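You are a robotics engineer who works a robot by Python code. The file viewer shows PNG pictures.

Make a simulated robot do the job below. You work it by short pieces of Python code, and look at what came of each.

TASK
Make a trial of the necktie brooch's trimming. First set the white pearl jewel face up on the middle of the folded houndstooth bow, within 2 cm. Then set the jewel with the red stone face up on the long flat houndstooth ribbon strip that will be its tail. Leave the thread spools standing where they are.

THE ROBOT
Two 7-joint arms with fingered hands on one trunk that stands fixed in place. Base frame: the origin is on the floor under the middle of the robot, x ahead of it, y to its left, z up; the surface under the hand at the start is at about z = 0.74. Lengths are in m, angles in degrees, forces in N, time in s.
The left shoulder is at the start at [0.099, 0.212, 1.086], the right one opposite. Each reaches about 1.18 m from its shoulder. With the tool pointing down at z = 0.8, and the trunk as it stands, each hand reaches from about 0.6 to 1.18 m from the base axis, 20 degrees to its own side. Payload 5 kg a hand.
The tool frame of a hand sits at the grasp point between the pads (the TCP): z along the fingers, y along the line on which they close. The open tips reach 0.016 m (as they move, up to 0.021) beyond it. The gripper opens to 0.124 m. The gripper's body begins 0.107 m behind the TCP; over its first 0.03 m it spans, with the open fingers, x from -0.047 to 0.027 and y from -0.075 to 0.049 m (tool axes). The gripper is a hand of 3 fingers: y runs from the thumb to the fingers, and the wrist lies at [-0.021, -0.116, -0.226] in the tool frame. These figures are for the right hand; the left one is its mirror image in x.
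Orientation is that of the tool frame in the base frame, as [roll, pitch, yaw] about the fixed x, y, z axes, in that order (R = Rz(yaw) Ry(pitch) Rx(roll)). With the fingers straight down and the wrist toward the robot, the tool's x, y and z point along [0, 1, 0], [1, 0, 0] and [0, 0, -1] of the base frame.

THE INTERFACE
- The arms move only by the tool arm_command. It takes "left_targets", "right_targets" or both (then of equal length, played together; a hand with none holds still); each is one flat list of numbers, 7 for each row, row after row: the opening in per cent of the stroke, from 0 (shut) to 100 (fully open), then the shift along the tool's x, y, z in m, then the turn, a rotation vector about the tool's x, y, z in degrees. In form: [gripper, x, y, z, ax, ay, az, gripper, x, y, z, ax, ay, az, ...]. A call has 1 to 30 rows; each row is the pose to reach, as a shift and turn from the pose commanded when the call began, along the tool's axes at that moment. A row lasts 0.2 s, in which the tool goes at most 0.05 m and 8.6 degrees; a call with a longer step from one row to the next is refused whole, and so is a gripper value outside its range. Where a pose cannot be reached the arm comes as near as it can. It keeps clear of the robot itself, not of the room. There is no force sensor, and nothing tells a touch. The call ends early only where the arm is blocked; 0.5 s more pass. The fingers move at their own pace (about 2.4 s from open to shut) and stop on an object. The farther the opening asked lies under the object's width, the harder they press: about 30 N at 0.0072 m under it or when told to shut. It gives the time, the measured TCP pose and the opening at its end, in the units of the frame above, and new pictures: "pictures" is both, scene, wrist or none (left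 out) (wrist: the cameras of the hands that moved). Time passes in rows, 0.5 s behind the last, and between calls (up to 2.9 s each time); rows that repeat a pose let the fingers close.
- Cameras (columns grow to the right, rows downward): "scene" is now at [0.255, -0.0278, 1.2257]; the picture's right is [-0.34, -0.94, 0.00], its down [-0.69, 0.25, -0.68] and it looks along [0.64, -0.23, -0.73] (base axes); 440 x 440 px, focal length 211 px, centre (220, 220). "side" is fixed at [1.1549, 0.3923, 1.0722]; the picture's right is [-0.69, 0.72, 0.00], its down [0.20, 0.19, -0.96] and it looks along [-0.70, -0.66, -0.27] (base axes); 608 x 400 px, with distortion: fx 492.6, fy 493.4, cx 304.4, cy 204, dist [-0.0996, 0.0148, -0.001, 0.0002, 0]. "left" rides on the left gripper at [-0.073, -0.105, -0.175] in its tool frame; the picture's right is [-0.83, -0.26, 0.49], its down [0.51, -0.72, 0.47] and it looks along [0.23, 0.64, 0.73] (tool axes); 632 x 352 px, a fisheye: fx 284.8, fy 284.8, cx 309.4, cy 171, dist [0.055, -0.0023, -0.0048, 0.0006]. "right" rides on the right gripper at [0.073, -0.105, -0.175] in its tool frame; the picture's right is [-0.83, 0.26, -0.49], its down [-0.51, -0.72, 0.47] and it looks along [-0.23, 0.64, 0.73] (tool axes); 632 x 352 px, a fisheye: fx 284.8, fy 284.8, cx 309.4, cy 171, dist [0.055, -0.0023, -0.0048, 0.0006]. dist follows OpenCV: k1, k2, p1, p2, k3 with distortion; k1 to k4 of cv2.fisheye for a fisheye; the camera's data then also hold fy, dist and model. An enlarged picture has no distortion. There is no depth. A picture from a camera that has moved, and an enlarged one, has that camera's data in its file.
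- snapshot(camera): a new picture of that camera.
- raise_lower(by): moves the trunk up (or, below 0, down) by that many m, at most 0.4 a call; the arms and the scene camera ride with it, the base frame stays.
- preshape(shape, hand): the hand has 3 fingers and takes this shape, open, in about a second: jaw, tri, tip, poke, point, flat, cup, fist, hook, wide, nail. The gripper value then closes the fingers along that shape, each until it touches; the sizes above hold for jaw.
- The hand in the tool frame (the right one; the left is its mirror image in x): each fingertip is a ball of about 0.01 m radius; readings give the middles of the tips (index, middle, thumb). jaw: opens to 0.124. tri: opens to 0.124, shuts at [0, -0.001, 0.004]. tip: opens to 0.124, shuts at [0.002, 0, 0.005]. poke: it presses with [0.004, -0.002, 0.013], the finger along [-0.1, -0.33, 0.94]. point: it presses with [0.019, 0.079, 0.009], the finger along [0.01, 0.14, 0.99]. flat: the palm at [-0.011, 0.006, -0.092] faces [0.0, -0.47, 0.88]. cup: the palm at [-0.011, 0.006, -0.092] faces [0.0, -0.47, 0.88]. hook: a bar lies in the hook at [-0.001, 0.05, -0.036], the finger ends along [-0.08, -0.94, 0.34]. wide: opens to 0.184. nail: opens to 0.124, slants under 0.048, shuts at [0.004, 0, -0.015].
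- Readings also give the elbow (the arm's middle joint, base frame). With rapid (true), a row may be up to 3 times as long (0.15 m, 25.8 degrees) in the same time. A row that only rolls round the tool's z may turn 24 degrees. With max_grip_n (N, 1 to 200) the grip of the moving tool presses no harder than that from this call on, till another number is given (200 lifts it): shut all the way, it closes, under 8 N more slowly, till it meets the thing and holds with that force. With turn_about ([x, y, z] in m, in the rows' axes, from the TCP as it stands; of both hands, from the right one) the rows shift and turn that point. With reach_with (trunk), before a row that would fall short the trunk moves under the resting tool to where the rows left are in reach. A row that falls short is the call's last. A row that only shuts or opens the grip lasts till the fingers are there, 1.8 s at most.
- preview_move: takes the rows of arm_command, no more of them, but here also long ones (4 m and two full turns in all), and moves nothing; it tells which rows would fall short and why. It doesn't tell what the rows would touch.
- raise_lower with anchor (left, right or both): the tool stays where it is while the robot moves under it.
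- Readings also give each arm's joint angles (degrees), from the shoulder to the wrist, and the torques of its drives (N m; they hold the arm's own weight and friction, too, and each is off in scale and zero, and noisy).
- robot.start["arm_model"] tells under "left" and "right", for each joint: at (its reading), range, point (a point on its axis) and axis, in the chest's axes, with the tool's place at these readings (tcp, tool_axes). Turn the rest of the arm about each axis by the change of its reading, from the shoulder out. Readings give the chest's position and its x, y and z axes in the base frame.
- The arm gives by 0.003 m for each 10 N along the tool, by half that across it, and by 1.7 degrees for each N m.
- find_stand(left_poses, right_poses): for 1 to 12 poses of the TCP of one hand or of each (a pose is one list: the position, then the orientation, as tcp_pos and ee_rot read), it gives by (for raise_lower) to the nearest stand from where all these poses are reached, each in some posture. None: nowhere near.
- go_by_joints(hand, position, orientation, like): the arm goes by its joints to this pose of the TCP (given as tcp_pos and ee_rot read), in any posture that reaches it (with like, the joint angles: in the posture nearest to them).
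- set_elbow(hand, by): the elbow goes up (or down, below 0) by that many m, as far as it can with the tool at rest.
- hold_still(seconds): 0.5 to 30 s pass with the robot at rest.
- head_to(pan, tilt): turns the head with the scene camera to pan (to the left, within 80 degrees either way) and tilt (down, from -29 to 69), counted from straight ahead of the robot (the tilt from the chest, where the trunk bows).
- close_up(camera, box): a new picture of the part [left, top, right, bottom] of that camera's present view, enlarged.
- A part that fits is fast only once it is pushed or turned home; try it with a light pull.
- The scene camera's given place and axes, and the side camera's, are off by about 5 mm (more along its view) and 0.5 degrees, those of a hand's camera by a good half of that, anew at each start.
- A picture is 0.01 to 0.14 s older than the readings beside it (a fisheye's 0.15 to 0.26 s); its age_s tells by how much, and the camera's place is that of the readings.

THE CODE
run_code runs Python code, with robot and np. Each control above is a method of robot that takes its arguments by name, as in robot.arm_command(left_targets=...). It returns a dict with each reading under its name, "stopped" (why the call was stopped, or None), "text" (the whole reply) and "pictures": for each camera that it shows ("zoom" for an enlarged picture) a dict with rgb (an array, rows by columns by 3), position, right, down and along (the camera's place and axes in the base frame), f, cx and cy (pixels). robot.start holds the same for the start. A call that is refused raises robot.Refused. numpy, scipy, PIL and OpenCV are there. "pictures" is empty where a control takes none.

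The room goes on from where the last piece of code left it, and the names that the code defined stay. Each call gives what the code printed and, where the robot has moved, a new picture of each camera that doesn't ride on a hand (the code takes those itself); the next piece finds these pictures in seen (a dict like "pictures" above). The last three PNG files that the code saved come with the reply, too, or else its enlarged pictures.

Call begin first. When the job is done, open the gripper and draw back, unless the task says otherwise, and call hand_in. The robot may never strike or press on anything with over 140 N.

Request:
begin()

```text
The code runs in /workdir/runs/start0.
time_s: 0.0
left_tcp_pos: [0.6277, 0.1485, 0.9883]
left_ee_rot: [180.0, 0.0, 89.9]
left_width: 0.1236
left_shape: jaw
left_fingertips: [[-0.0093, 0.0705, 0.0038], [0.0165, 0.0716, 0.0053], [0.0004, -0.0718, 0.0014]]
left_joint angles: [100.1, 42.5, -39.3, 132.9, 56.2, -115.2, 62.4]
left_joint torques: [37.01, 9.38, 8.37, 2.74, -1.16, 0.79, 0.07]
left_elbow: [0.4415, 0.5187, 0.9501]
right_tcp_pos: [0.5485, -0.4081, 1.0179]
right_ee_rot: [-180.0, 0.0, 90.1]
right_width: 0.1237
right_shape: jaw
right_fingertips: [[0.0096, 0.0717, 0.0044], [-0.0155, 0.0728, 0.0049], [0.0002, -0.0713, 0.002]]
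right_joint angles: [31.9, 84.3, 32.3, 133.8, 80.6, -86.4, 40.7]
right_joint torques: [17.08, 43.59, 22.53, -4.15, -0.79, 1.29, 0.43]
right_elbow: [0.1282, -0.6878, 1.0563]
trunk travel left (down, up): [-0.275, 0.288]
chest position: [0.083, 0.0011, 1.0982]
chest axes: [[0.8074, 0.0002, -0.59], [-0.0002, 1.0, 0.0], [0.59, 0.0001, 0.8074]]
head pan, tilt: [-19.8, 47.1]
at 0 s; pictures: scene, side
```

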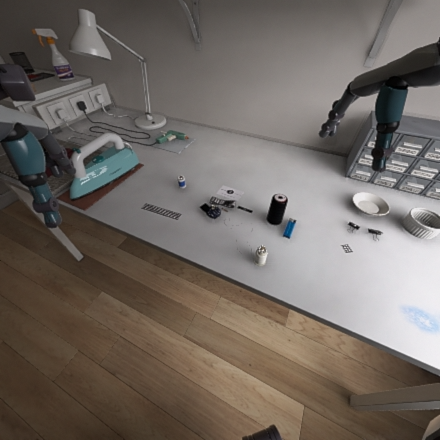

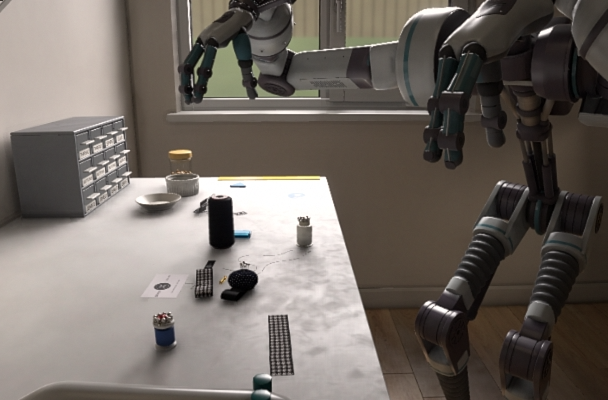

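```python
import numpy as np, cv2
from PIL import Image
print(robot.start.keys())
for k,v in robot.start['pictures'].items(): print(k,{a:b for a,b in v.items() if a!='rgb'})
def sv(p,name):
    Image.fromarray(np.asarray(p['rgb'] if isinstance(p,dict) else p)).save(name)
z1=robot.close_up(camera='scene',box=[130,160,310,280])['pictures']['zoom']; sv(z1,'a.png')
z2=robot.close_up(camera='side',box=[130,180,330,390])['pictures']['zoom']; sv(z2,'b.png')
z3=robot.close_up(camera='scene',box=[185,170,265,240])['pictures']['zoom']; sv(z3,'c.png')
print(z1['rgb'].shape,z2['rgb'].shape,{a:b for a,b in z1.items() if a!='rgb'})
```

```text
dict_keys(['stopped', 'text', 'time_s', 'left_tcp_pos', 'left_ee_rot', 'left_width', 'left_shape', 'left_fingertips', 'left_joint angles', 'left_joint torques', 'left_elbow', 'right_tcp_pos', 'right_ee_rot', 'right_width', 'right_shape', 'right_fingertips', 'right_joint angles', 'right_joint torques', 'right_elbow', 'trunk travel left (down, up)', 'chest position', 'chest axes', 'head pan, tilt', 'pictures', 'arm_model'])
scene {'position': array([ 0.255 , -0.0278,  1.2257]), 'right': array([-0.339 , -0.9408,  0.    ]), 'down': array([-0.6895,  0.2484, -0.6804]), 'along': array([ 0.6401, -0.2306, -0.7329]), 'f': 211.0, 'cx': 220.0, 'cy': 220.0, 'age_s': 0.078}
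right {'position': array([ 0.4441, -0.3344,  1.1939]), 'right': array([ 0.2633, -0.8305,  0.4909]), 'down': array([-0.7205, -0.5077, -0.4723]), 'along': array([ 0.6415, -0.2293, -0.7321]), 'f': 284.8, 'cx': 309.4, 'cy': 171.0, 'fy': 284.8, 'dist': array([ 0.055 , -0.0023, -0.0048,  0.0006]), 'model': 'fisheye', 'age_s': 0.199}
left {'position': array([0.5246, 0.0764, 1.1642]), 'right': array([-0.2606, -0.8308, -0.4918]), 'down': array([-0.7223,  0.5058, -0.4716]), 'along': array([ 0.6406,  0.2323, -0.7319]), 'f': 284.8, 'cx': 309.4, 'cy': 171.0, 'fy': 284.8, 'dist': array([ 0.055 , -0.0023, -0.0048,  0.0006]), 'model': 'fisheye', 'age_s': 0.185}
side {'position': array([1.1549, 0.3923, 1.0722]), 'right': array([-0.6889,  0.7249,  0.    ]), 'down': array([ 0.1969,  0.1871, -0.9624]), 'along': array([-0.6976, -0.663 , -0.2716]), 'f': 492.6, 'cx': 304.4, 'cy': 204.0, 'fy': 493.4, 'dist': array([-0.0996,  0.0148, -0.001 ,  0.0002,  0.    ]), 'model': 'radial', 'age_s': 0.073}
(440, 440, 3) (397, 608, 3) {'position': array([ 0.255 , -0.0278,  1.2257]), 'right': array([-0.339 , -0.9408,  0.    ]), 'down': array([-0.6895,  0.2484, -0.6804]), 'along': array([ 0.6401, -0.2306, -0.7329]), 'f': 515.9, 'cx': 220.0, 'cy': 220.0, 'age_s': 0.078}
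at 0 s; pictures: a.png, b.png, c.png
```

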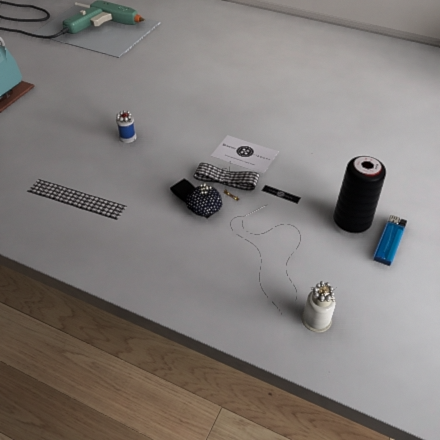

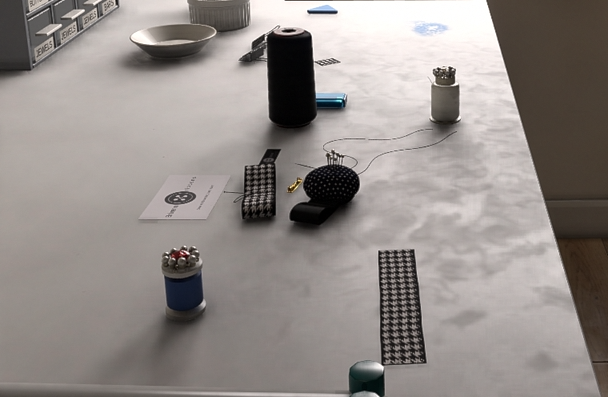

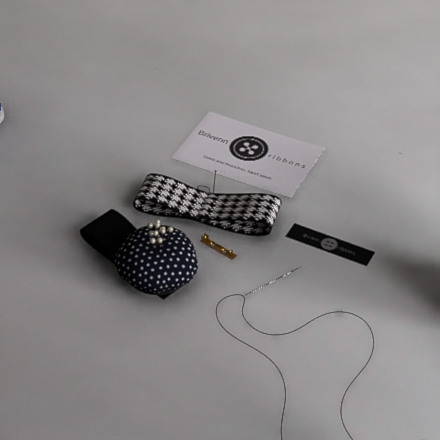

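```python
Z={}
def cu(cam,box,name=None):
    z=robot.close_up(camera=cam,box=box)['pictures']['zoom']
    if name: Z[name]=z
    return z
a=cu('scene',[162,162,202,202],'s_blue');b=cu('scene',[241,235,281,275],'s_white')
c=cu('side',[134,300,194,360],'d_blue');d=cu('side',[274,202,334,262],'d_white')
print(a['rgb'].shape,a['f'],c['rgb'].shape,c['f'])
sv(np.hstack([a['rgb'],b['rgb']]),'a.png');sv(c,'b.png');sv(d,'c.png')
```

```text
(440, 440, 3) 2321.3 (397, 608, 3) 3116.3
at 0 s; pictures: a.png, b.png, c.png
```

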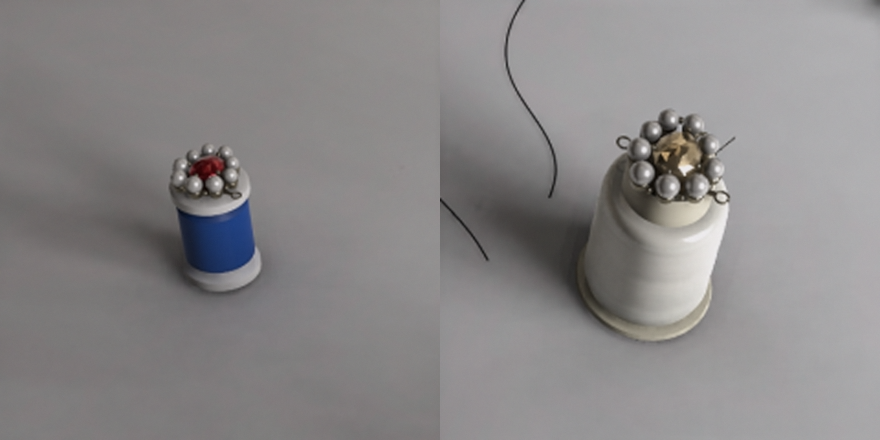

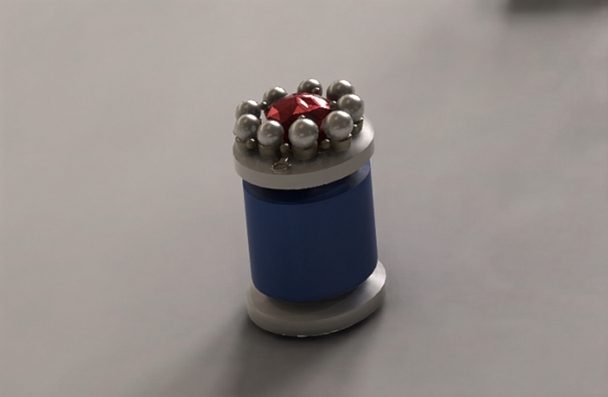

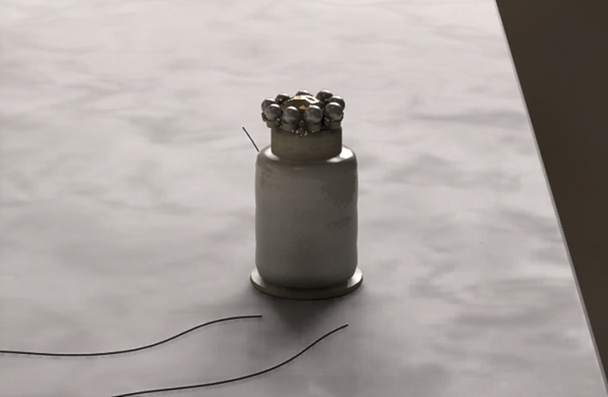

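```python
a=cu('scene',[330,180,440,290]);b=cu('scene',[335,210,390,265])
sv(np.hstack([a['rgb'],b['rgb']]),'a.png')
c=cu('side',[180,250,280,310],'d_bow');sv(c,'b.png')
a=cu('scene',[205,182,245,222],'s_bow');b=cu('scene',[137,187,187,237],'s_strip')
sv(np.hstack([a['rgb'],b['rgb']]),'c.png')
print(robot.start['arm_model'])
```

```text
{'left': {'at': [100.06, 42.47, -39.3, 132.92, 56.24, -115.17, 62.37], 'range': [[-66.0, 170.0], [-23.0, 147.0], [-147.0, 147.0], [2.0, 144.0], [-164.0, 164.0], [-115.0, 115.0], [-172.0, 172.0]], 'point': [[0.02, 0.1279, 0.0], [0.02, 0.2117, 0.0], [0.1242, 0.3086, 0.0185], [0.3777, 0.518, 0.0917], [0.3635, 0.411, 0.1897], [0.2778, 0.1702, 0.3474], [0.3305, 0.1702, 0.3314]], 'axis': [[0.0, -1.0, 0.0], [-0.1747, 0.0, 0.9846], [-0.7263, -0.6752, -0.1289], [0.6252, -0.5708, -0.5323], [0.2853, 0.8019, -0.5249], [-0.2566, -0.4638, -0.848], [-0.9571, -0.0002, 0.2897]], 'slides': [False, False, False, False, False, False, False], 'tcp': [0.5044, 0.1489, 0.2336], 'tool_axes': [[-0.0002, 1.0, 0.0], [0.8074, 0.0002, 0.59], [0.59, 0.0001, -0.8074]]}, 'right': {'at': [31.86, 84.34, 32.32, 133.79, 80.65, -86.39, 40.65], 'range': [[-66.0, 170.0], [-23.0, 147.0], [-147.0, 147.0], [2.0, 144.0], [-164.0, 164.0], [-115.0, 115.0], [-172.0, 172.0]], 'point': [[0.02, -0.128, 0.0], [0.02, -0.2117, 0.0], [0.0275, -0.3546, -0.012], [0.0606, -0.6897, -0.0078], [0.1123, -0.6249, 0.1121], [0.1961, -0.4295, 0.3242], [0.2487, -0.4295, 0.3082]], 'axis': [[0.0, -1.0, 0.0], [-0.8493, 0.0, -0.5279], [0.0521, -0.9951, -0.0838], [-0.8981, -0.0833, 0.4319], [0.2793, 0.6506, 0.7062], [0.1894, -0.7583, 0.6238], [0.9571, 0.0006, -0.2899]], 'slides': [False, False, False, False, False, False, False], 'tcp': [0.4226, -0.408, 0.2104], 'tool_axes': [[-0.0008, 1.0, -0.0004], [0.8075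, 0.0008, 0.5899], [0.5899, 0.0001, -0.8075]]}}
at 0 s; pictures: a.png, b.png, c.png
```

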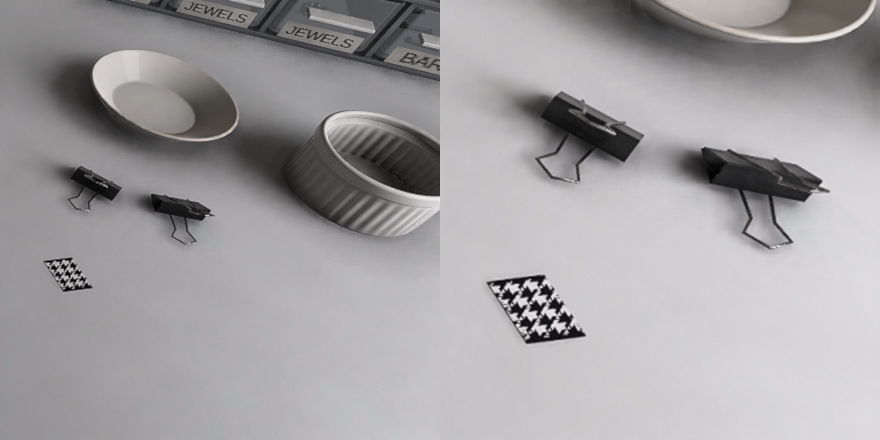

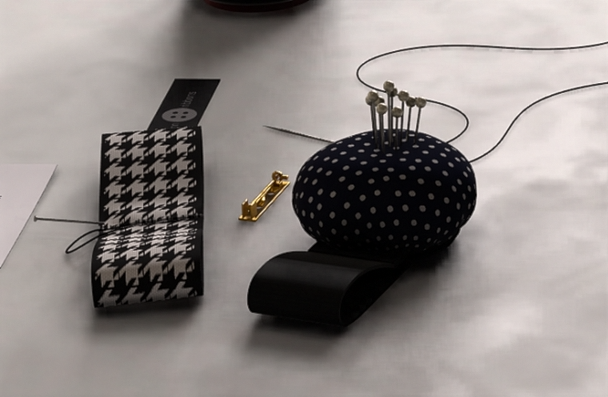

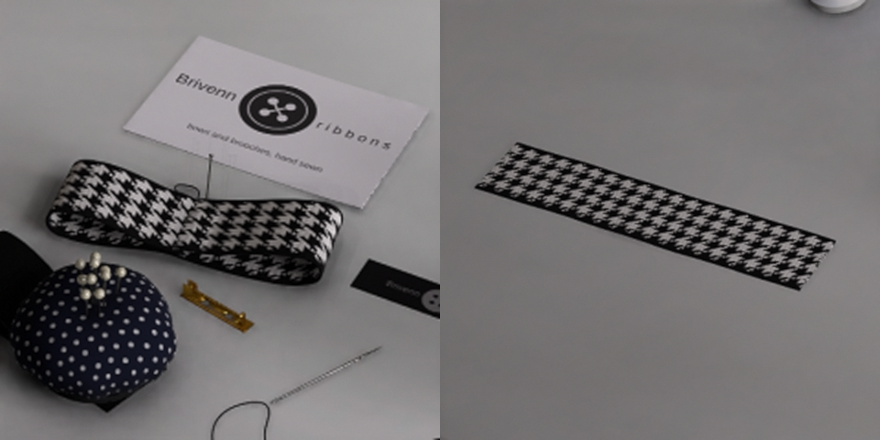

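```python
from scipy.spatial.transform import Rotation as Rot
def ray(p,u,v):
    fy=p.get('fy',p['f'])
    x=(u-p['cx'])/p['f'];y=(v-p['cy'])/fy
    if p.get('model')=='fisheye':
        td=np.hypot(x,y);k=p['dist'];t=td
        for i in range(20): t=td/(1+k[0]*t**2+k[1]*t**4+k[2]*t**6+k[3]*t**8)
        d=np.array([x/td*np.sin(t),y/td*np.sin(t),np.cos(t)]) if td>1e-9 else np.array([0,0,1.])
    elif p.get('model')=='radial':
        K=np.array([[p['f'],0,p['cx']],[0,fy,p['cy']],[0,0,1]])
        q=cv2.undistortPoints(np.array([[[u,v]]],float),K,np.array(p['dist']))[0,0]
        d=np.array([q[0],q[1],1])
    else: d=np.array([x,y,1])
    D=d[0]*np.array(p['right'])+d[1]*np.array(p['down'])+d[2]*np.array(p['along'])
    return np.array(p['position']),D/np.linalg.norm(D)
def proj(p,X):
    d=np.array(X)-p['position'];c=np.array([d@p['right'],d@p['down'],d@p['along']])
    fy=p.get('fy',p['f'])
    if p.get('model')=='fisheye':
        r=np.hypot(c[0],c[1]);t=np.arctan2(r,c[2]);k=p['dist']
        td=t*(1+k[0]*t**2+k[1]*t**4+k[2]*t**6+k[3]*t**8)
        x,y=c[0]/r*td,c[1]/r*td
    elif p.get('model')=='radial':
        x,y=c[0]/c[2],c[1]/c[2];k=p['dist'];r2=x*x+y*y;s=1+k[0]*r2+k[1]*r2*r2
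        x,y=x*s+2*k[2]*x*y+k[3]*(r2+2*x*x),y*s+k[2]*(r2+2*y*y)+2*k[3]*x*y
    else: x,y=c[0]/c[2],c[1]/c[2]
    return np.array([p['cx']+p['f']*x,p['cy']+fy*y])
def tri(*rs):
    A=np.zeros((3,3));b=np.zeros(3)
    for o,d in rs:
        M=np.eye(3)-np.outer(d,d);A+=M;b+=M@o
    X=np.linalg.solve(A,b)
    return X,[round(float(np.linalg.norm(np.cross(X-o,d))),4) for o,d in rs]
def onz(r,z): o,d=r;return o+d*(z-o[2])/d[2]
np.set_printoptions(precision=4,suppress=True)
print('red',tri(ray(Z['s_blue'],206,166),ray(Z['d_blue'],300,106)))
print('white',tri(ray(Z['s_white'],236,153),ray(Z['d_white'],303,102)))
print('bow',tri(ray(Z['s_bow'],198,217),ray(Z['d_bow'],151,223)))
for uv in [(35,187),(77,143),(396,241),(360,290)]: print(onz(ray(Z['s_strip'],*uv),0.74))
for uv in [(378,250),(414,249),(427,363),(383,365)]: print(onz(ray(z2,*uv),0.74))
print(tri(ray(Z['s_strip'],396,241),ray(z2,378,250)),tri(ray(Z['s_strip'],360,290),ray(z2,414,249)),tri(ray(Z['s_strip'],35,187),ray(z2,427,363)),tri(ray(Z['s_strip'],77,143),ray(z2,383,365)))
```

```text
red (array([ 0.886 , -0.1059,  0.7787]), [0.0022, 0.0022])
white (array([ 0.5044, -0.2288,  0.7925]), [0.0013, 0.0013])
bow (array([ 0.7498, -0.215 ,  0.742 ]), [0.0037, 0.0037])
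[0.8179 0.0476 0.74  ]
[0.8374 0.0299 0.74  ]
[ 0.7439 -0.0739  0.74  ]
[ 0.7242 -0.0563  0.74  ]
[ 0.7465 -0.0653  0.74  ]
[ 0.7268 -0.0469  0.74  ]
[0.8199 0.0587 0.74  ]
[0.8394 0.041  0.74  ]
(array([ 0.7435, -0.072 ,  0.738 ]), [0.0026, 0.0026]) (array([ 0.7236, -0.054 ,  0.7379]), [0.0031, 0.0031]) (array([0.8174, 0.0511, 0.7373]), [0.0041, 0.0041]) (array([0.8369, 0.0332, 0.7373]), [0.004, 0.004])
at 0 s; pictures: none, as the robot has not moved
```

```python
last=robot.start
def show(r,h='right'):
    print('t',r['time_s'],'stopped',r['stopped'],'pos',r[h+'_tcp_pos'],'rot',r[h+'_ee_rot'],'w',r[h+'_width'],'tips',r[h+'_fingertips'])
def grip(g,h='right',n=1,**kw):
    global last
    last=robot.arm_command(**{h+'_targets':[g,0,0,0,0,0,0]*n},**kw);return last
ims=[]
for sh in ['tip','nail']:
    last=robot.preshape(shape=sh,hand='right');show(last)
    for g in [40,28,18]:
        grip(g,n=2);show(last)
    ims.append(cu('side',[170,10,290,130])['rgb'])
    ims.append(robot.snapshot(camera='right')['pictures']['right']['rgb'])
sv(np.hstack([ims[0],ims[2]]),'a.png');sv(np.vstack([ims[1],ims[3]]),'b.png')
print(last['text'])
```

```text
t 0.9 stopped None pos [0.5484, -0.4082, 1.0179] rot [-180.0, 0.0, 90.0] w 0.119 tips [[0.001, 0.0671, 0.0041], [-0.0132, -0.0043, -0.0506], [0.0002, -0.0713, 0.002]]
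t 2.9 stopped None pos [0.5485, -0.4082, 1.0179] rot [-180.0, 0.0, 90.0] w 0.0483 tips [[0.001, 0.0336, 0.0053], [-0.0125, -0.0037, -0.0573], [-0.0003, -0.0368, 0.0044]]
t 4.2 stopped None pos [0.5484, -0.4082, 1.0179] rot [-180.0, 0.0, 90.0] w 0.0321 tips [[0.0012, 0.0258, 0.0047], [-0.0125, -0.0037, -0.0573], [0.0, -0.0278, 0.0027]]
t 5.6 stopped None pos [0.5484, -0.4082, 1.0179] rot [-180.0, 0.0, 90.0] w 0.0212 tips [[0.0024, 0.0202, 0.0052], [-0.0125, -0.0037, -0.0573], [0.0004, -0.0219, 0.0034]]
t 6.5 stopped None pos [0.5484, -0.4082, 1.0179] rot [-180.0, 0.0, 90.0] w 0.1194 tips [[-0.0006, 0.0717, 0.0031], [-0.0125, -0.0037, -0.0573], [0.0003, -0.0707, 0.0027]]
t 8.1 stopped None pos [0.5484, -0.4082, 1.0179] rot [-180.0, 0.0, 90.1] w 0.0508 tips [[0.0025, 0.0348, -0.0131], [-0.0125, -0.0037, -0.0573], [0.0027, -0.0364, -0.0158]]
t 9.4 stopped None pos [0.5485, -0.4082, 1.0179] rot [-180.0, 0.0, 90.0] w 0.0345 tips [[0.0041, 0.027, -0.0146], [-0.0125, -0.0037, -0.0573], [0.0029, -0.0277, -0.0162]]
t 10.8 stopped None pos [0.5485, -0.4082, 1.0179] rot [-180.0, 0.0, 90.0] w 0.0216 tips [[0.0046, 0.0191, -0.0161], [-0.0125, -0.0037, -0.0573], [0.0037, -0.0206, -0.0169]]
time_s: 10.8
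left_tcp_pos: [0.6277, 0.1484, 0.9883]
left_ee_rot: [180.0, 0.0, 89.9]
left_width: 0.1236
left_shape: jaw
left_fingertips: [[-0.0093, 0.0705, 0.0038], [0.0165, 0.0716, 0.0053], [0.0004, -0.0718, 0.0014]]
left_joint angles: [100.1, 42.5, -39.3, 132.9, 56.2, -115.2, 62.4]
left_joint torques: [37.59, 9.95, 8.68, 2.43, -1.31, 1.04, 0.07]
left_elbow: [0.4415, 0.5187, 0.9501]
right_tcp_pos: [0.5485, -0.4082, 1.0179]
right_ee_rot: [-180.0, 0.0, 90.0]
right_width: 0.0216
right_shape: nail
right_fingertips: [[0.0046, 0.0191, -0.0161], [-0.0125, -0.0037, -0.0573], [0.0037, -0.0206, -0.0169]]
right_joint angles: [31.9, 84.3, 32.3, 133.8, 80.6, -86.4, 40.6]
right_joint torques: [15.7, 43.08, 23.11, -3.52, -0.79, 1.12, 0.4]
right_elbow: [0.1282, -0.6878, 1.0563]
right joints allow a turn about the tool's z of: [140.0, -210.0]
trunk travel left (down, up): [-0.275, 0.288]
chest position: [0.083, 0.0011, 1.0982]
chest axes: [[0.8074, 0.0, -0.59], [0.0, 1.0, 0.0], [0.59, 0.0, 0.8074]]
head pan, tilt: [-19.8, 47.1]
at 11 s; pictures: scene, side, a.png, b.png
```

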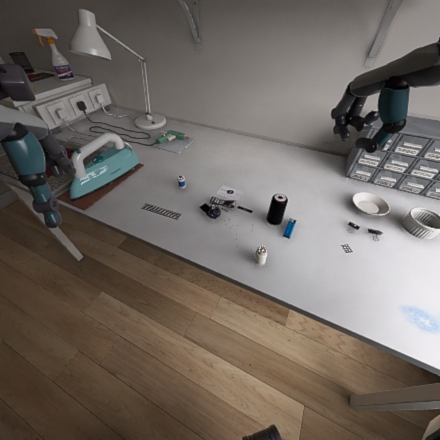

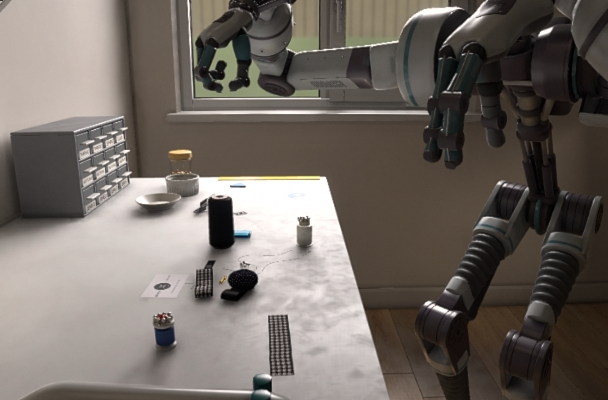

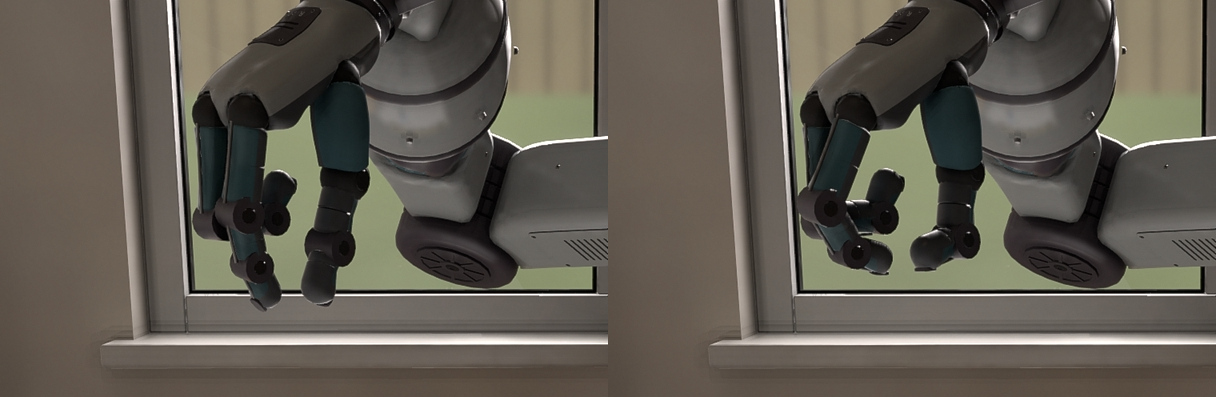

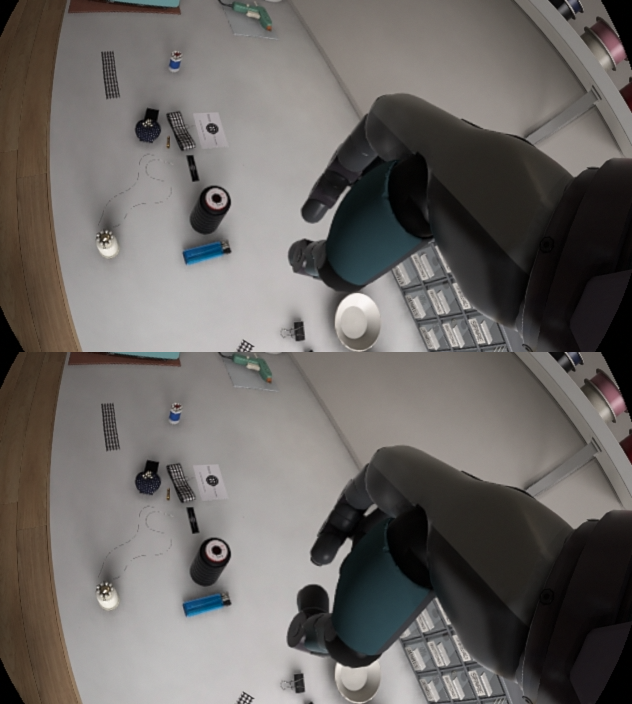

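```python
def cur(h='right',r=None):
    r=r or last
    return np.array(r[h+'_tcp_pos']),Rot.from_euler('xyz',r[h+'_ee_rot'],degrees=True)
def tipsW(h='right',r=None):
    r=r or last
    p,R=cur(h,r);return p+R.apply(np.array(r[h+'_fingertips']))
def mark(z,pts,rad=0.01,col=(255,0,0)):
    im=np.ascontiguousarray(z['rgb']).copy()
    for X in pts:
        u=proj(z,X);d=np.linalg.norm(np.array(X)-z['position'])
        cv2.circle(im,(int(round(u[0]*16)),int(round(u[1]*16))),int(16*rad/d*z['f']),col,1,cv2.LINE_AA,4)
        cv2.circle(im,(int(round(u[0]*16)),int(round(u[1]*16))),16,col,1,cv2.LINE_AA,4)
    return im
def zoomat(cam,X,half):
    p=robot.snapshot(camera=cam)['pictures'][cam]
    u=proj(p,X);H,W=p['rgb'].shape[:2]
    hx,hy=(half*W/H,half)
    box=[max(0,u[0]-hx),max(0,u[1]-hy),min(W,u[0]+hx),min(H,u[1]+hy)]
    return cu(cam,[int(round(b)) for b in box])
def pad(ims,ax=1):
    m=max(i.shape[1-ax] for i in ims)
    o=[]
    for i in ims:
        w=[(0,0),(0,0),(0,0)];w[1-ax]=(0,m-i.shape[1-ax]);o.append(np.pad(i,w))
    return np.concatenate(o,ax)
out=[]
for sh in ['nail','tip']:
    if sh=='tip':
        last=robot.preshape(shape=sh,hand='right');grip(18,n=2)
    T=tipsW()[[0,2]];m=T.mean(0)
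    out.append(pad([mark(zoomat('side',m,22),T),mark(zoomat('scene',m,30),T),mark(zoomat('right',m,50),T)]))
sv(out[0],'a.png');sv(out[1],'b.png');show(last)
```

```text
t 14.3 stopped None pos [0.5485, -0.4082, 1.0179] rot [-180.0, 0.0, 90.0] w 0.021 tips [[0.0024, 0.0193, 0.0046], [-0.0125, -0.0037, -0.0573], [0.0, -0.0217, 0.0041]]
at 14 s; pictures: scene, side, a.png, b.png
```

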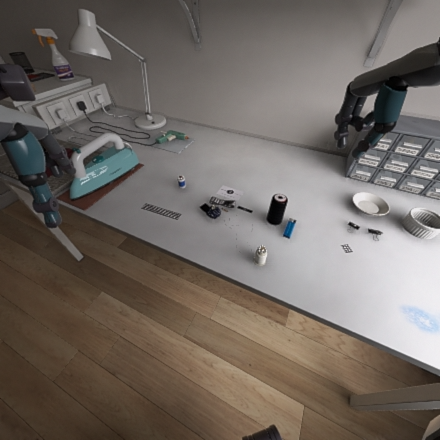

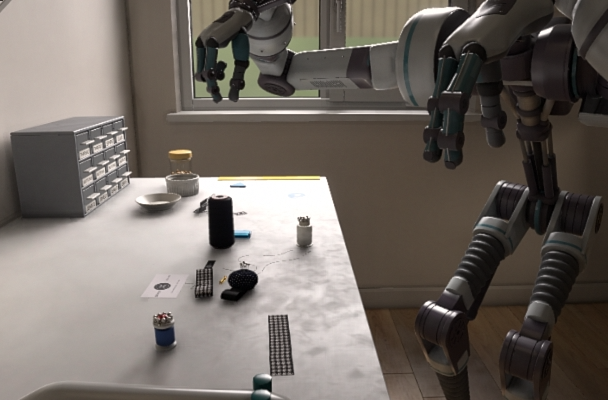

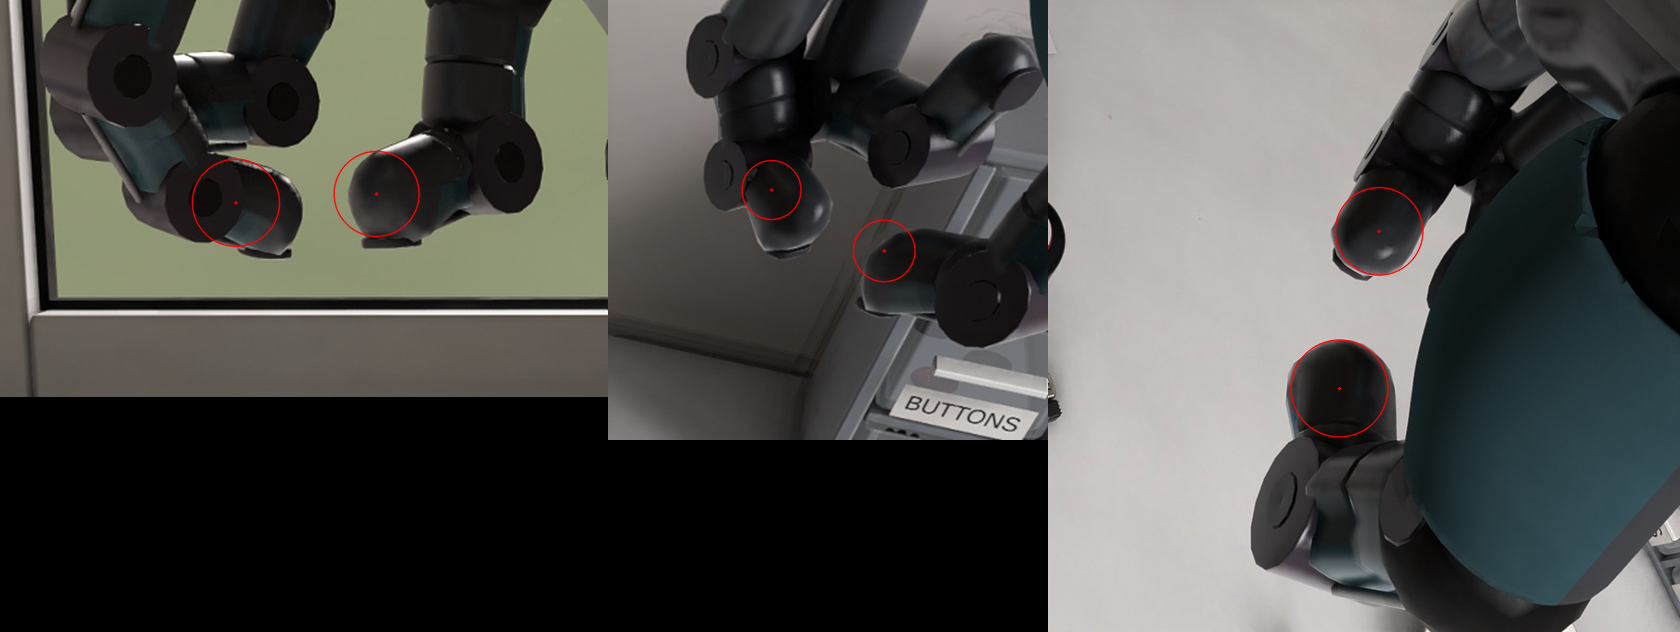

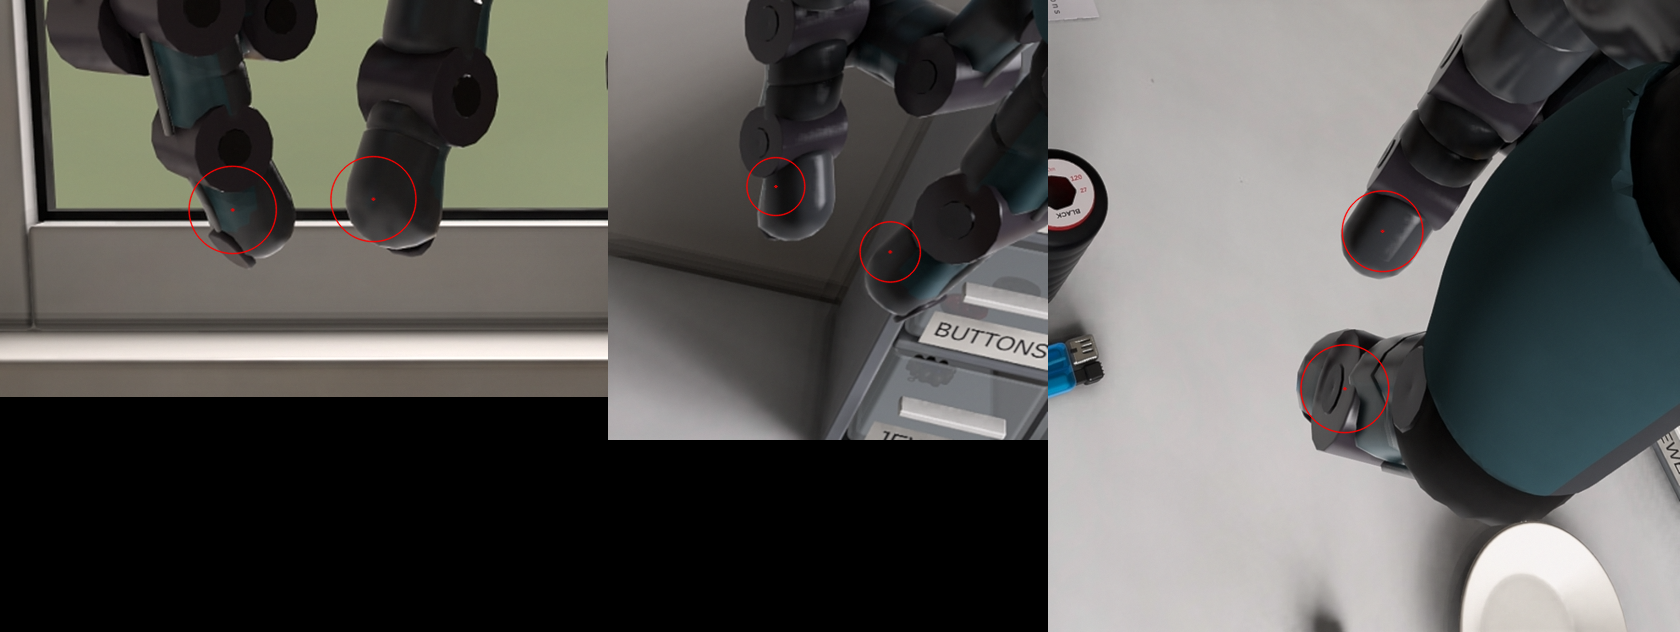

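```python
G={'left':100,'right':18}
def rows_to(h,pos,rot,step=0.03,astep=6,g=None,ease=False):
    p,R=cur(h)
    pos=p if pos is None else np.array(pos,float)
    Rt=R if rot is None else (rot if isinstance(rot,Rot) else Rot.from_euler('xyz',rot,degrees=True))
    d=R.inv().apply(pos-p);rv=(R.inv()*Rt).as_rotvec(degrees=True)
    n=int(max(1,np.ceil(np.linalg.norm(d)/step),np.ceil(np.linalg.norm(rv)/astep)))
    g=G[h] if g is None else g
    rows=[]
    for i in range(1,n+1):
        s=i/n
        rows+=[float(g)]+[float(x) for x in d*s]+[float(x) for x in rv*s]
    return rows
def move(h,pos=None,rot=None,step=0.03,astep=6,quiet=False,**kw):
    global last
    rows=rows_to(h,pos,rot,step,astep)
    assert len(rows)<=210,len(rows)/7
    last=robot.arm_command(**{h+'_targets':rows},**kw)
    if not quiet or last['stopped']: show(last,h)
    return last
def setg(h,g,n=1,**kw):
    G[h]=g;grip(g,h,n,**kw);show(last,h)
for P in [[0.504,-0.229,0.80],[0.75,-0.215,0.755],[0.886,-0.106,0.785],[0.78,-0.01,0.75],[0.72,-0.17,0.90]]:
    r=robot.preview_move(left_targets=rows_to('left',P,[180,0,46],step=0.05));print(P,r['text'][:500])
```

```text
[0.504, -0.229, 0.8] every row is in reach
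left fingertips at the last pose, as now bent (base frame): [[0.55, -0.284, 0.797], [0.568, -0.267, 0.796], [0.453, -0.179, 0.799]]
[0.75, -0.215, 0.755] every row is in reach
left fingertips at the last pose, as now bent (base frame): [[0.796, -0.27, 0.752], [0.814, -0.253, 0.751], [0.699, -0.164, 0.754]]
[0.886, -0.106, 0.785] every row is in reach
left fingertips at the last pose, as now bent (base frame): [[0.931, -0.161, 0.782], [0.949, -0.143, 0.781], [0.835, -0.055, 0.784]]
[0.78, -0.01, 0.75] every row is in reach
left fingertips at the last pose, as now bent (base frame): [[0.825, -0.065, 0.747], [0.843, -0.048, 0.746], [0.729, 0.041, 0.749]]
[0.72, -0.17, 0.9] every row is in reach
left fingertips at the last pose, as now bent (base frame): [[0.766, -0.225, 0.897], [0.784, -0.208, 0.896], [0.669, -0.119, 0.899]]
at 14 s; pictures: scene, side
```

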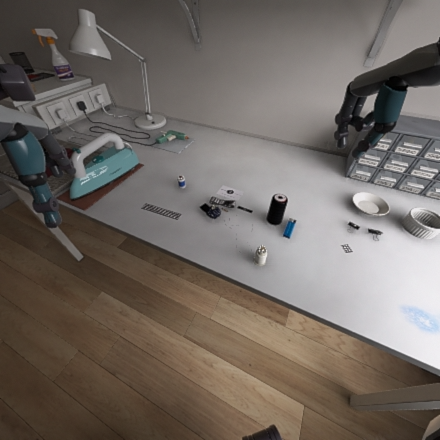

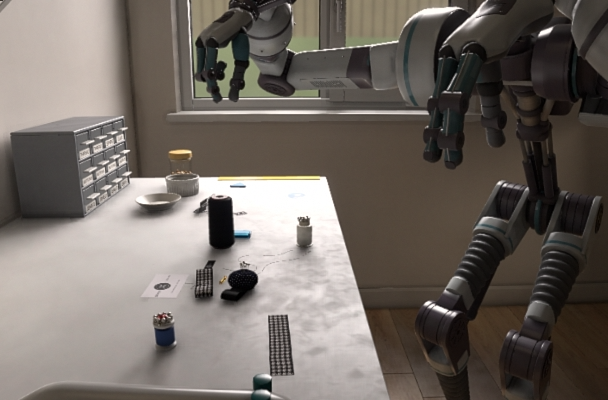

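```python
ref={c:robot.snapshot(camera=c)['pictures'][c] for c in ['scene','side','right']}
Z['r_white']=zoomat('right',[0.504,-0.229,0.785],25)
Z['r_blue']=zoomat('right',[0.886,-0.106,0.77],25)
Z['r_bow']=zoomat('right',[0.75,-0.215,0.745],35)
last=robot.preshape(shape='tip',hand='left');setg('left',32)
move('left',[0.78,-0.12,0.92],[180,0,46])
L1=robot.snapshot(camera='left')['pictures']['left'];sv(L1,'a.png')
sv(pad([Z[k]['rgb'] for k in ['r_white','r_blue','r_bow']]),'b.png')
print(last['text'])
```

```text
t 17.6 stopped None pos [0.6278, 0.1484, 0.9883] rot [180.0, 0.0, 89.9] w 0.0359 tips [[-0.0009, 0.0286, 0.0048], [0.0135, -0.0039, -0.0565], [0.0001, -0.0313, 0.0033]]
t 20.3 stopped None pos [0.7803, -0.1201, 0.9201] rot [180.0, -0.2, 46.2] w 0.0364 tips [[-0.0007, 0.0304, 0.005], [0.0135, -0.0039, -0.0565], [0.0007, -0.031, 0.0038]]
time_s: 20.3
left_tcp_pos: [0.7803, -0.1201, 0.9201]
left_ee_rot: [180.0, -0.2, 46.2]
left_width: 0.0364
left_shape: tip
left_fingertips: [[-0.0007, 0.0304, 0.005], [0.0135, -0.0039, -0.0565], [0.0007, -0.031, 0.0038]]
left_joint angles: [108.3, 19.4, -59.3, 97.8, 59.1, -82.1, 23.9]
left_joint torques: [50.45, 1.49, 11.36, 8.35, -0.42, 1.67, -0.1]
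left_elbow: [0.5443, 0.3407, 0.963]
right_tcp_pos: [0.5481, -0.408, 1.0183]
right_ee_rot: [-180.0, 0.0, 90.0]
right_width: 0.0205
right_shape: tip
right_fingertips: [[0.0016, 0.0213, 0.0052], [-0.0125, -0.0037, -0.0573], [0.0, -0.0217, 0.0041]]
right_joint angles: [31.9, 84.4, 32.3, 133.8, 80.6, -86.4, 40.7]
right_joint torques: [16.63, 42.38, 22.6, -3.96, -0.82, 1.29, 0.55]
right_elbow: [0.1282, -0.6878, 1.0563]
left joints allow a turn about the tool's z of: [180.0, -160.0]
trunk travel left (down, up): [-0.275, 0.288]
chest position: [0.0826, 0.0013, 1.0984]
chest axes: [[0.8077, -0.0003, -0.5896], [0.0001, 1.0, -0.0003], [0.5896, 0.0001, 0.8077]]
head pan, tilt: [-19.8, 47.1]
at 20 s; pictures: scene, side, a.png, b.png
```

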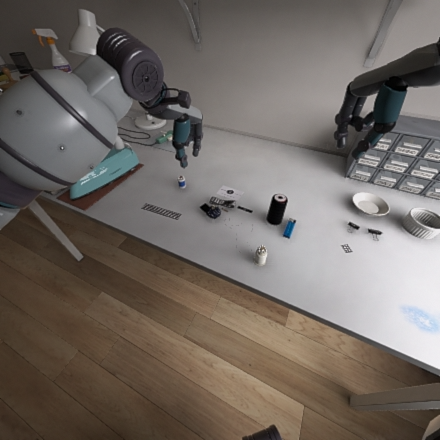

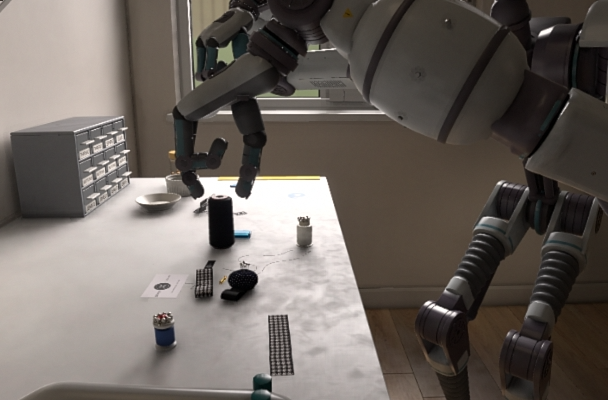

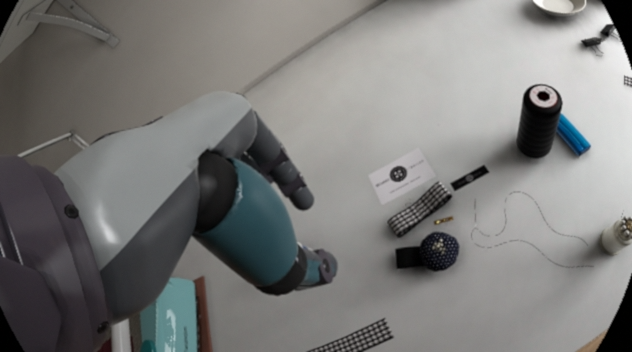

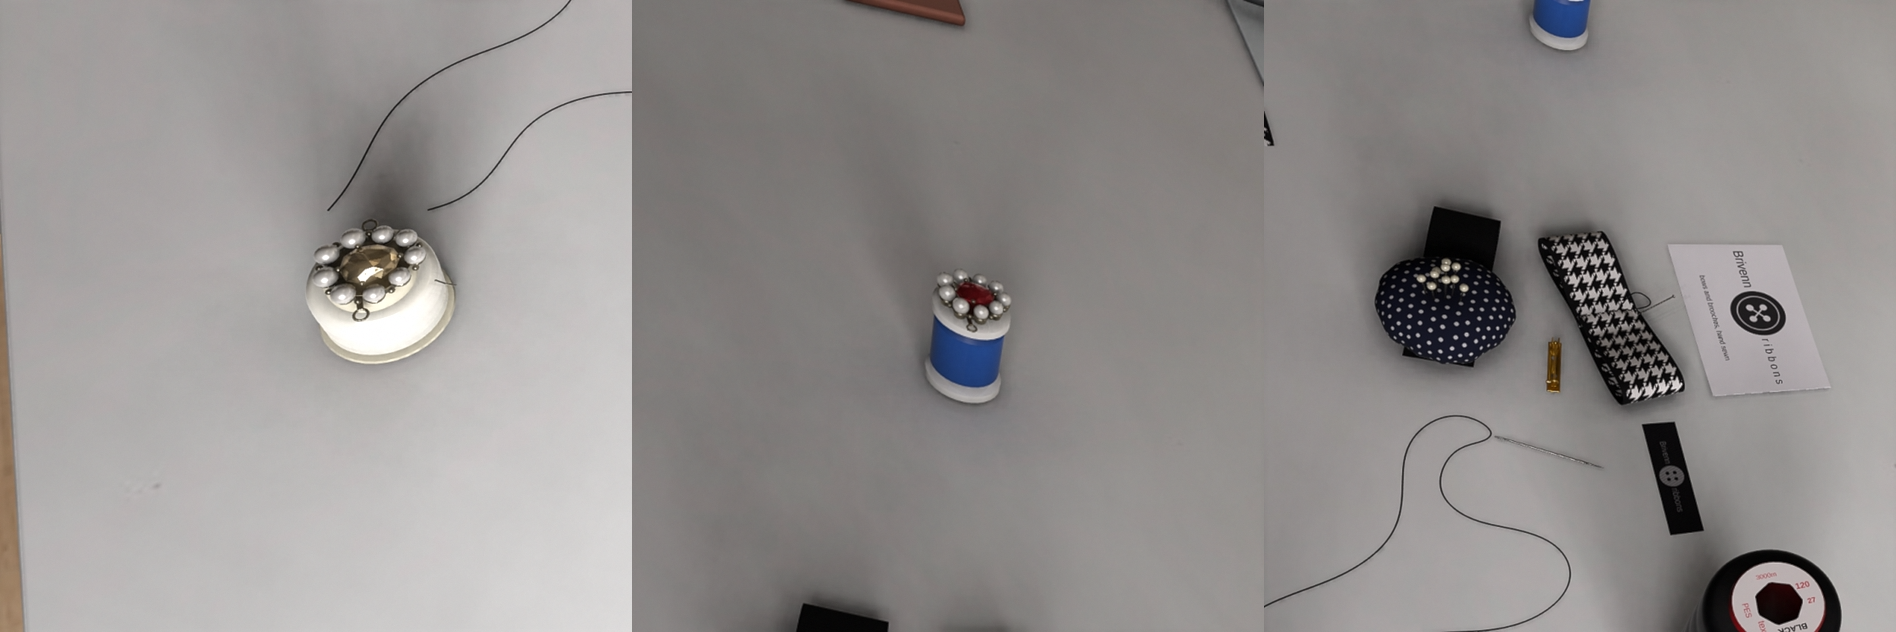

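```python
for k in Z: print(k,{a:b for a,b in Z[k].items() if a!='rgb'})
def projN(p,X):
    d=X-p['position'];c=np.stack([d@p['right'],d@p['down'],d@p['along']],-1)
    assert p.get('model') not in('fisheye','radial')
    return np.stack([p['cx']+p['f']*c[...,0]/c[...,2],p['cy']+p.get('fy',p['f'])*c[...,1]/c[...,2]],-1)
def ortho(p,C,half=0.06,N=600,grid=0.01):
    # up = +x, left = +y
    s=(np.arange(N)-N/2)/N*2*half
    X=np.zeros((N,N,3));X[...,0]=C[0]-s[:,None];X[...,1]=C[1]-s[None,:];X[...,2]=C[2]
    uv=projN(p,X).astype(np.float32)
    im=cv2.remap(np.ascontiguousarray(p['rgb']),uv[...,0],uv[...,1],cv2.INTER_CUBIC)
    if grid:
        k=int(half/grid)
        for i in range(-k,k+1):
            for j in range(-k,k+1):
                cv2.circle(im,(int(round(N/2+i*grid/half*N/2)),int(round(N/2+j*grid/half*N/2))),3 if i==j==0 else 1,(255,0,0),-1)
    return im
Z['l_bow']=zoomat('left',[0.75,-0.215,0.745],55)
sv(pad([ortho(Z['l_bow'],[0.75,-0.215,0.742],0.08,720),ortho(Z['r_bow'],[0.75,-0.215,0.742],0.08,720)]),'a.png')
sv(pad([ortho(Z['r_white'],[0.504,-0.229,0.791],0.03,500),ortho(Z['s_white'],[0.504,-0.229,0.791],0.03,500),ortho(Z['s_blue'],[0.886,-0.106,0.777],0.03,500)]),'b.png')
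sv(Z['l_bow'],'c.png')
```

```text
s_blue {'position': array([ 0.255 , -0.0278,  1.2257]), 'right': array([-0.339 , -0.9408,  0.    ]), 'down': array([-0.6895,  0.2484, -0.6804]), 'along': array([ 0.6401, -0.2306, -0.7329]), 'f': 2321.3, 'cx': 638.0, 'cy': 638.0, 'age_s': 0.078}
s_white {'position': array([ 0.255 , -0.0278,  1.2257]), 'right': array([-0.339 , -0.9408,  0.    ]), 'down': array([-0.6895,  0.2484, -0.6804]), 'along': array([ 0.6401, -0.2306, -0.7329]), 'f': 2321.3, 'cx': -231.0, 'cy': -165.0, 'age_s': 0.078}
d_blue {'position': array([1.1549, 0.3923, 1.0722]), 'right': array([-0.6889,  0.7249,  0.    ]), 'down': array([ 0.1969,  0.1871, -0.9624]), 'along': array([-0.6976, -0.663 , -0.2716]), 'f': 3116.3, 'cx': 1208.4, 'cy': -612.6, 'age_s': 0.073}
d_white {'position': array([1.1549, 0.3923, 1.0722]), 'right': array([-0.6889,  0.7249,  0.    ]), 'down': array([ 0.1969,  0.1871, -0.9624]), 'along': array([-0.6976, -0.663 , -0.2716]), 'f': 3255.9, 'cx': 306.5, 'cy': 13.1, 'age_s': 0.073}
d_bow {'position': array([1.1549, 0.3923, 1.0722]), 'right': array([-0.6889,  0.7249,  0.    ]), 'down': array([ 0.1969,  0.1871, -0.9624]), 'along': array([-0.6976, -0.663 , -0.2716]), 'f': 2953.2, 'cx': 754.5, 'cy': -260.7, 'age_s': 0.073}
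s_bow {'position': array([ 0.255 , -0.0278,  1.2257]), 'right': array([-0.339 , -0.9408,  0.    ]), 'down': array([-0.6895,  0.2484, -0.6804]), 'along': array([ 0.6401, -0.2306, -0.7329]), 'f': 2321.3, 'cx': 165.0, 'cy': 418.0, 'age_s': 0.078}
s_strip {'position': array([ 0.255 , -0.0278,  1.2257]), 'right': array([-0.339 , -0.9408,  0.    ]), 'down': array([-0.6895,  0.2484, -0.6804]), 'along': array([ 0.6401, -0.2306, -0.7329]), 'f': 1857.1, 'cx': 730.4, 'cy': 290.4, 'age_s': 0.078}
r_white {'position': array([ 0.444 , -0.3345,  1.1938]), 'right': array([ 0.2632, -0.8306,  0.4909]), 'down': array([-0.7206, -0.5076, -0.4723]), 'along': array([ 0.6414, -0.2294, -0.7321]), 'f': 1117.4, 'cx': 1329.2, 'cy': -48.6, 'age_s': 0.192}
r_blue {'position': array([ 0.444 , -0.3345,  1.1938]), 'right': array([ 0.2632, -0.8306,  0.4909]), 'down': array([-0.7206, -0.5076, -0.4723]), 'along': array([ 0.6414, -0.2294, -0.7321]), 'f': 1461.4, 'cx': 1104.5, 'cy': 966.1, 'age_s': 0.192}
r_bow {'position': array([ 0.444 , -0.3345,  1.1938]), 'right': array([ 0.2632, -0.8306,  0.4909]), 'down': array([-0.7206, -0.5076, -0.4723]), 'along': array([ 0.6414, -0.2294, -0.7321]), 'f': 1139.0, 'cx': 897.5, 'cy': 488.8, 'age_s': 0.192}
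at 20 s; pictures: a.png, b.png, c.png
```

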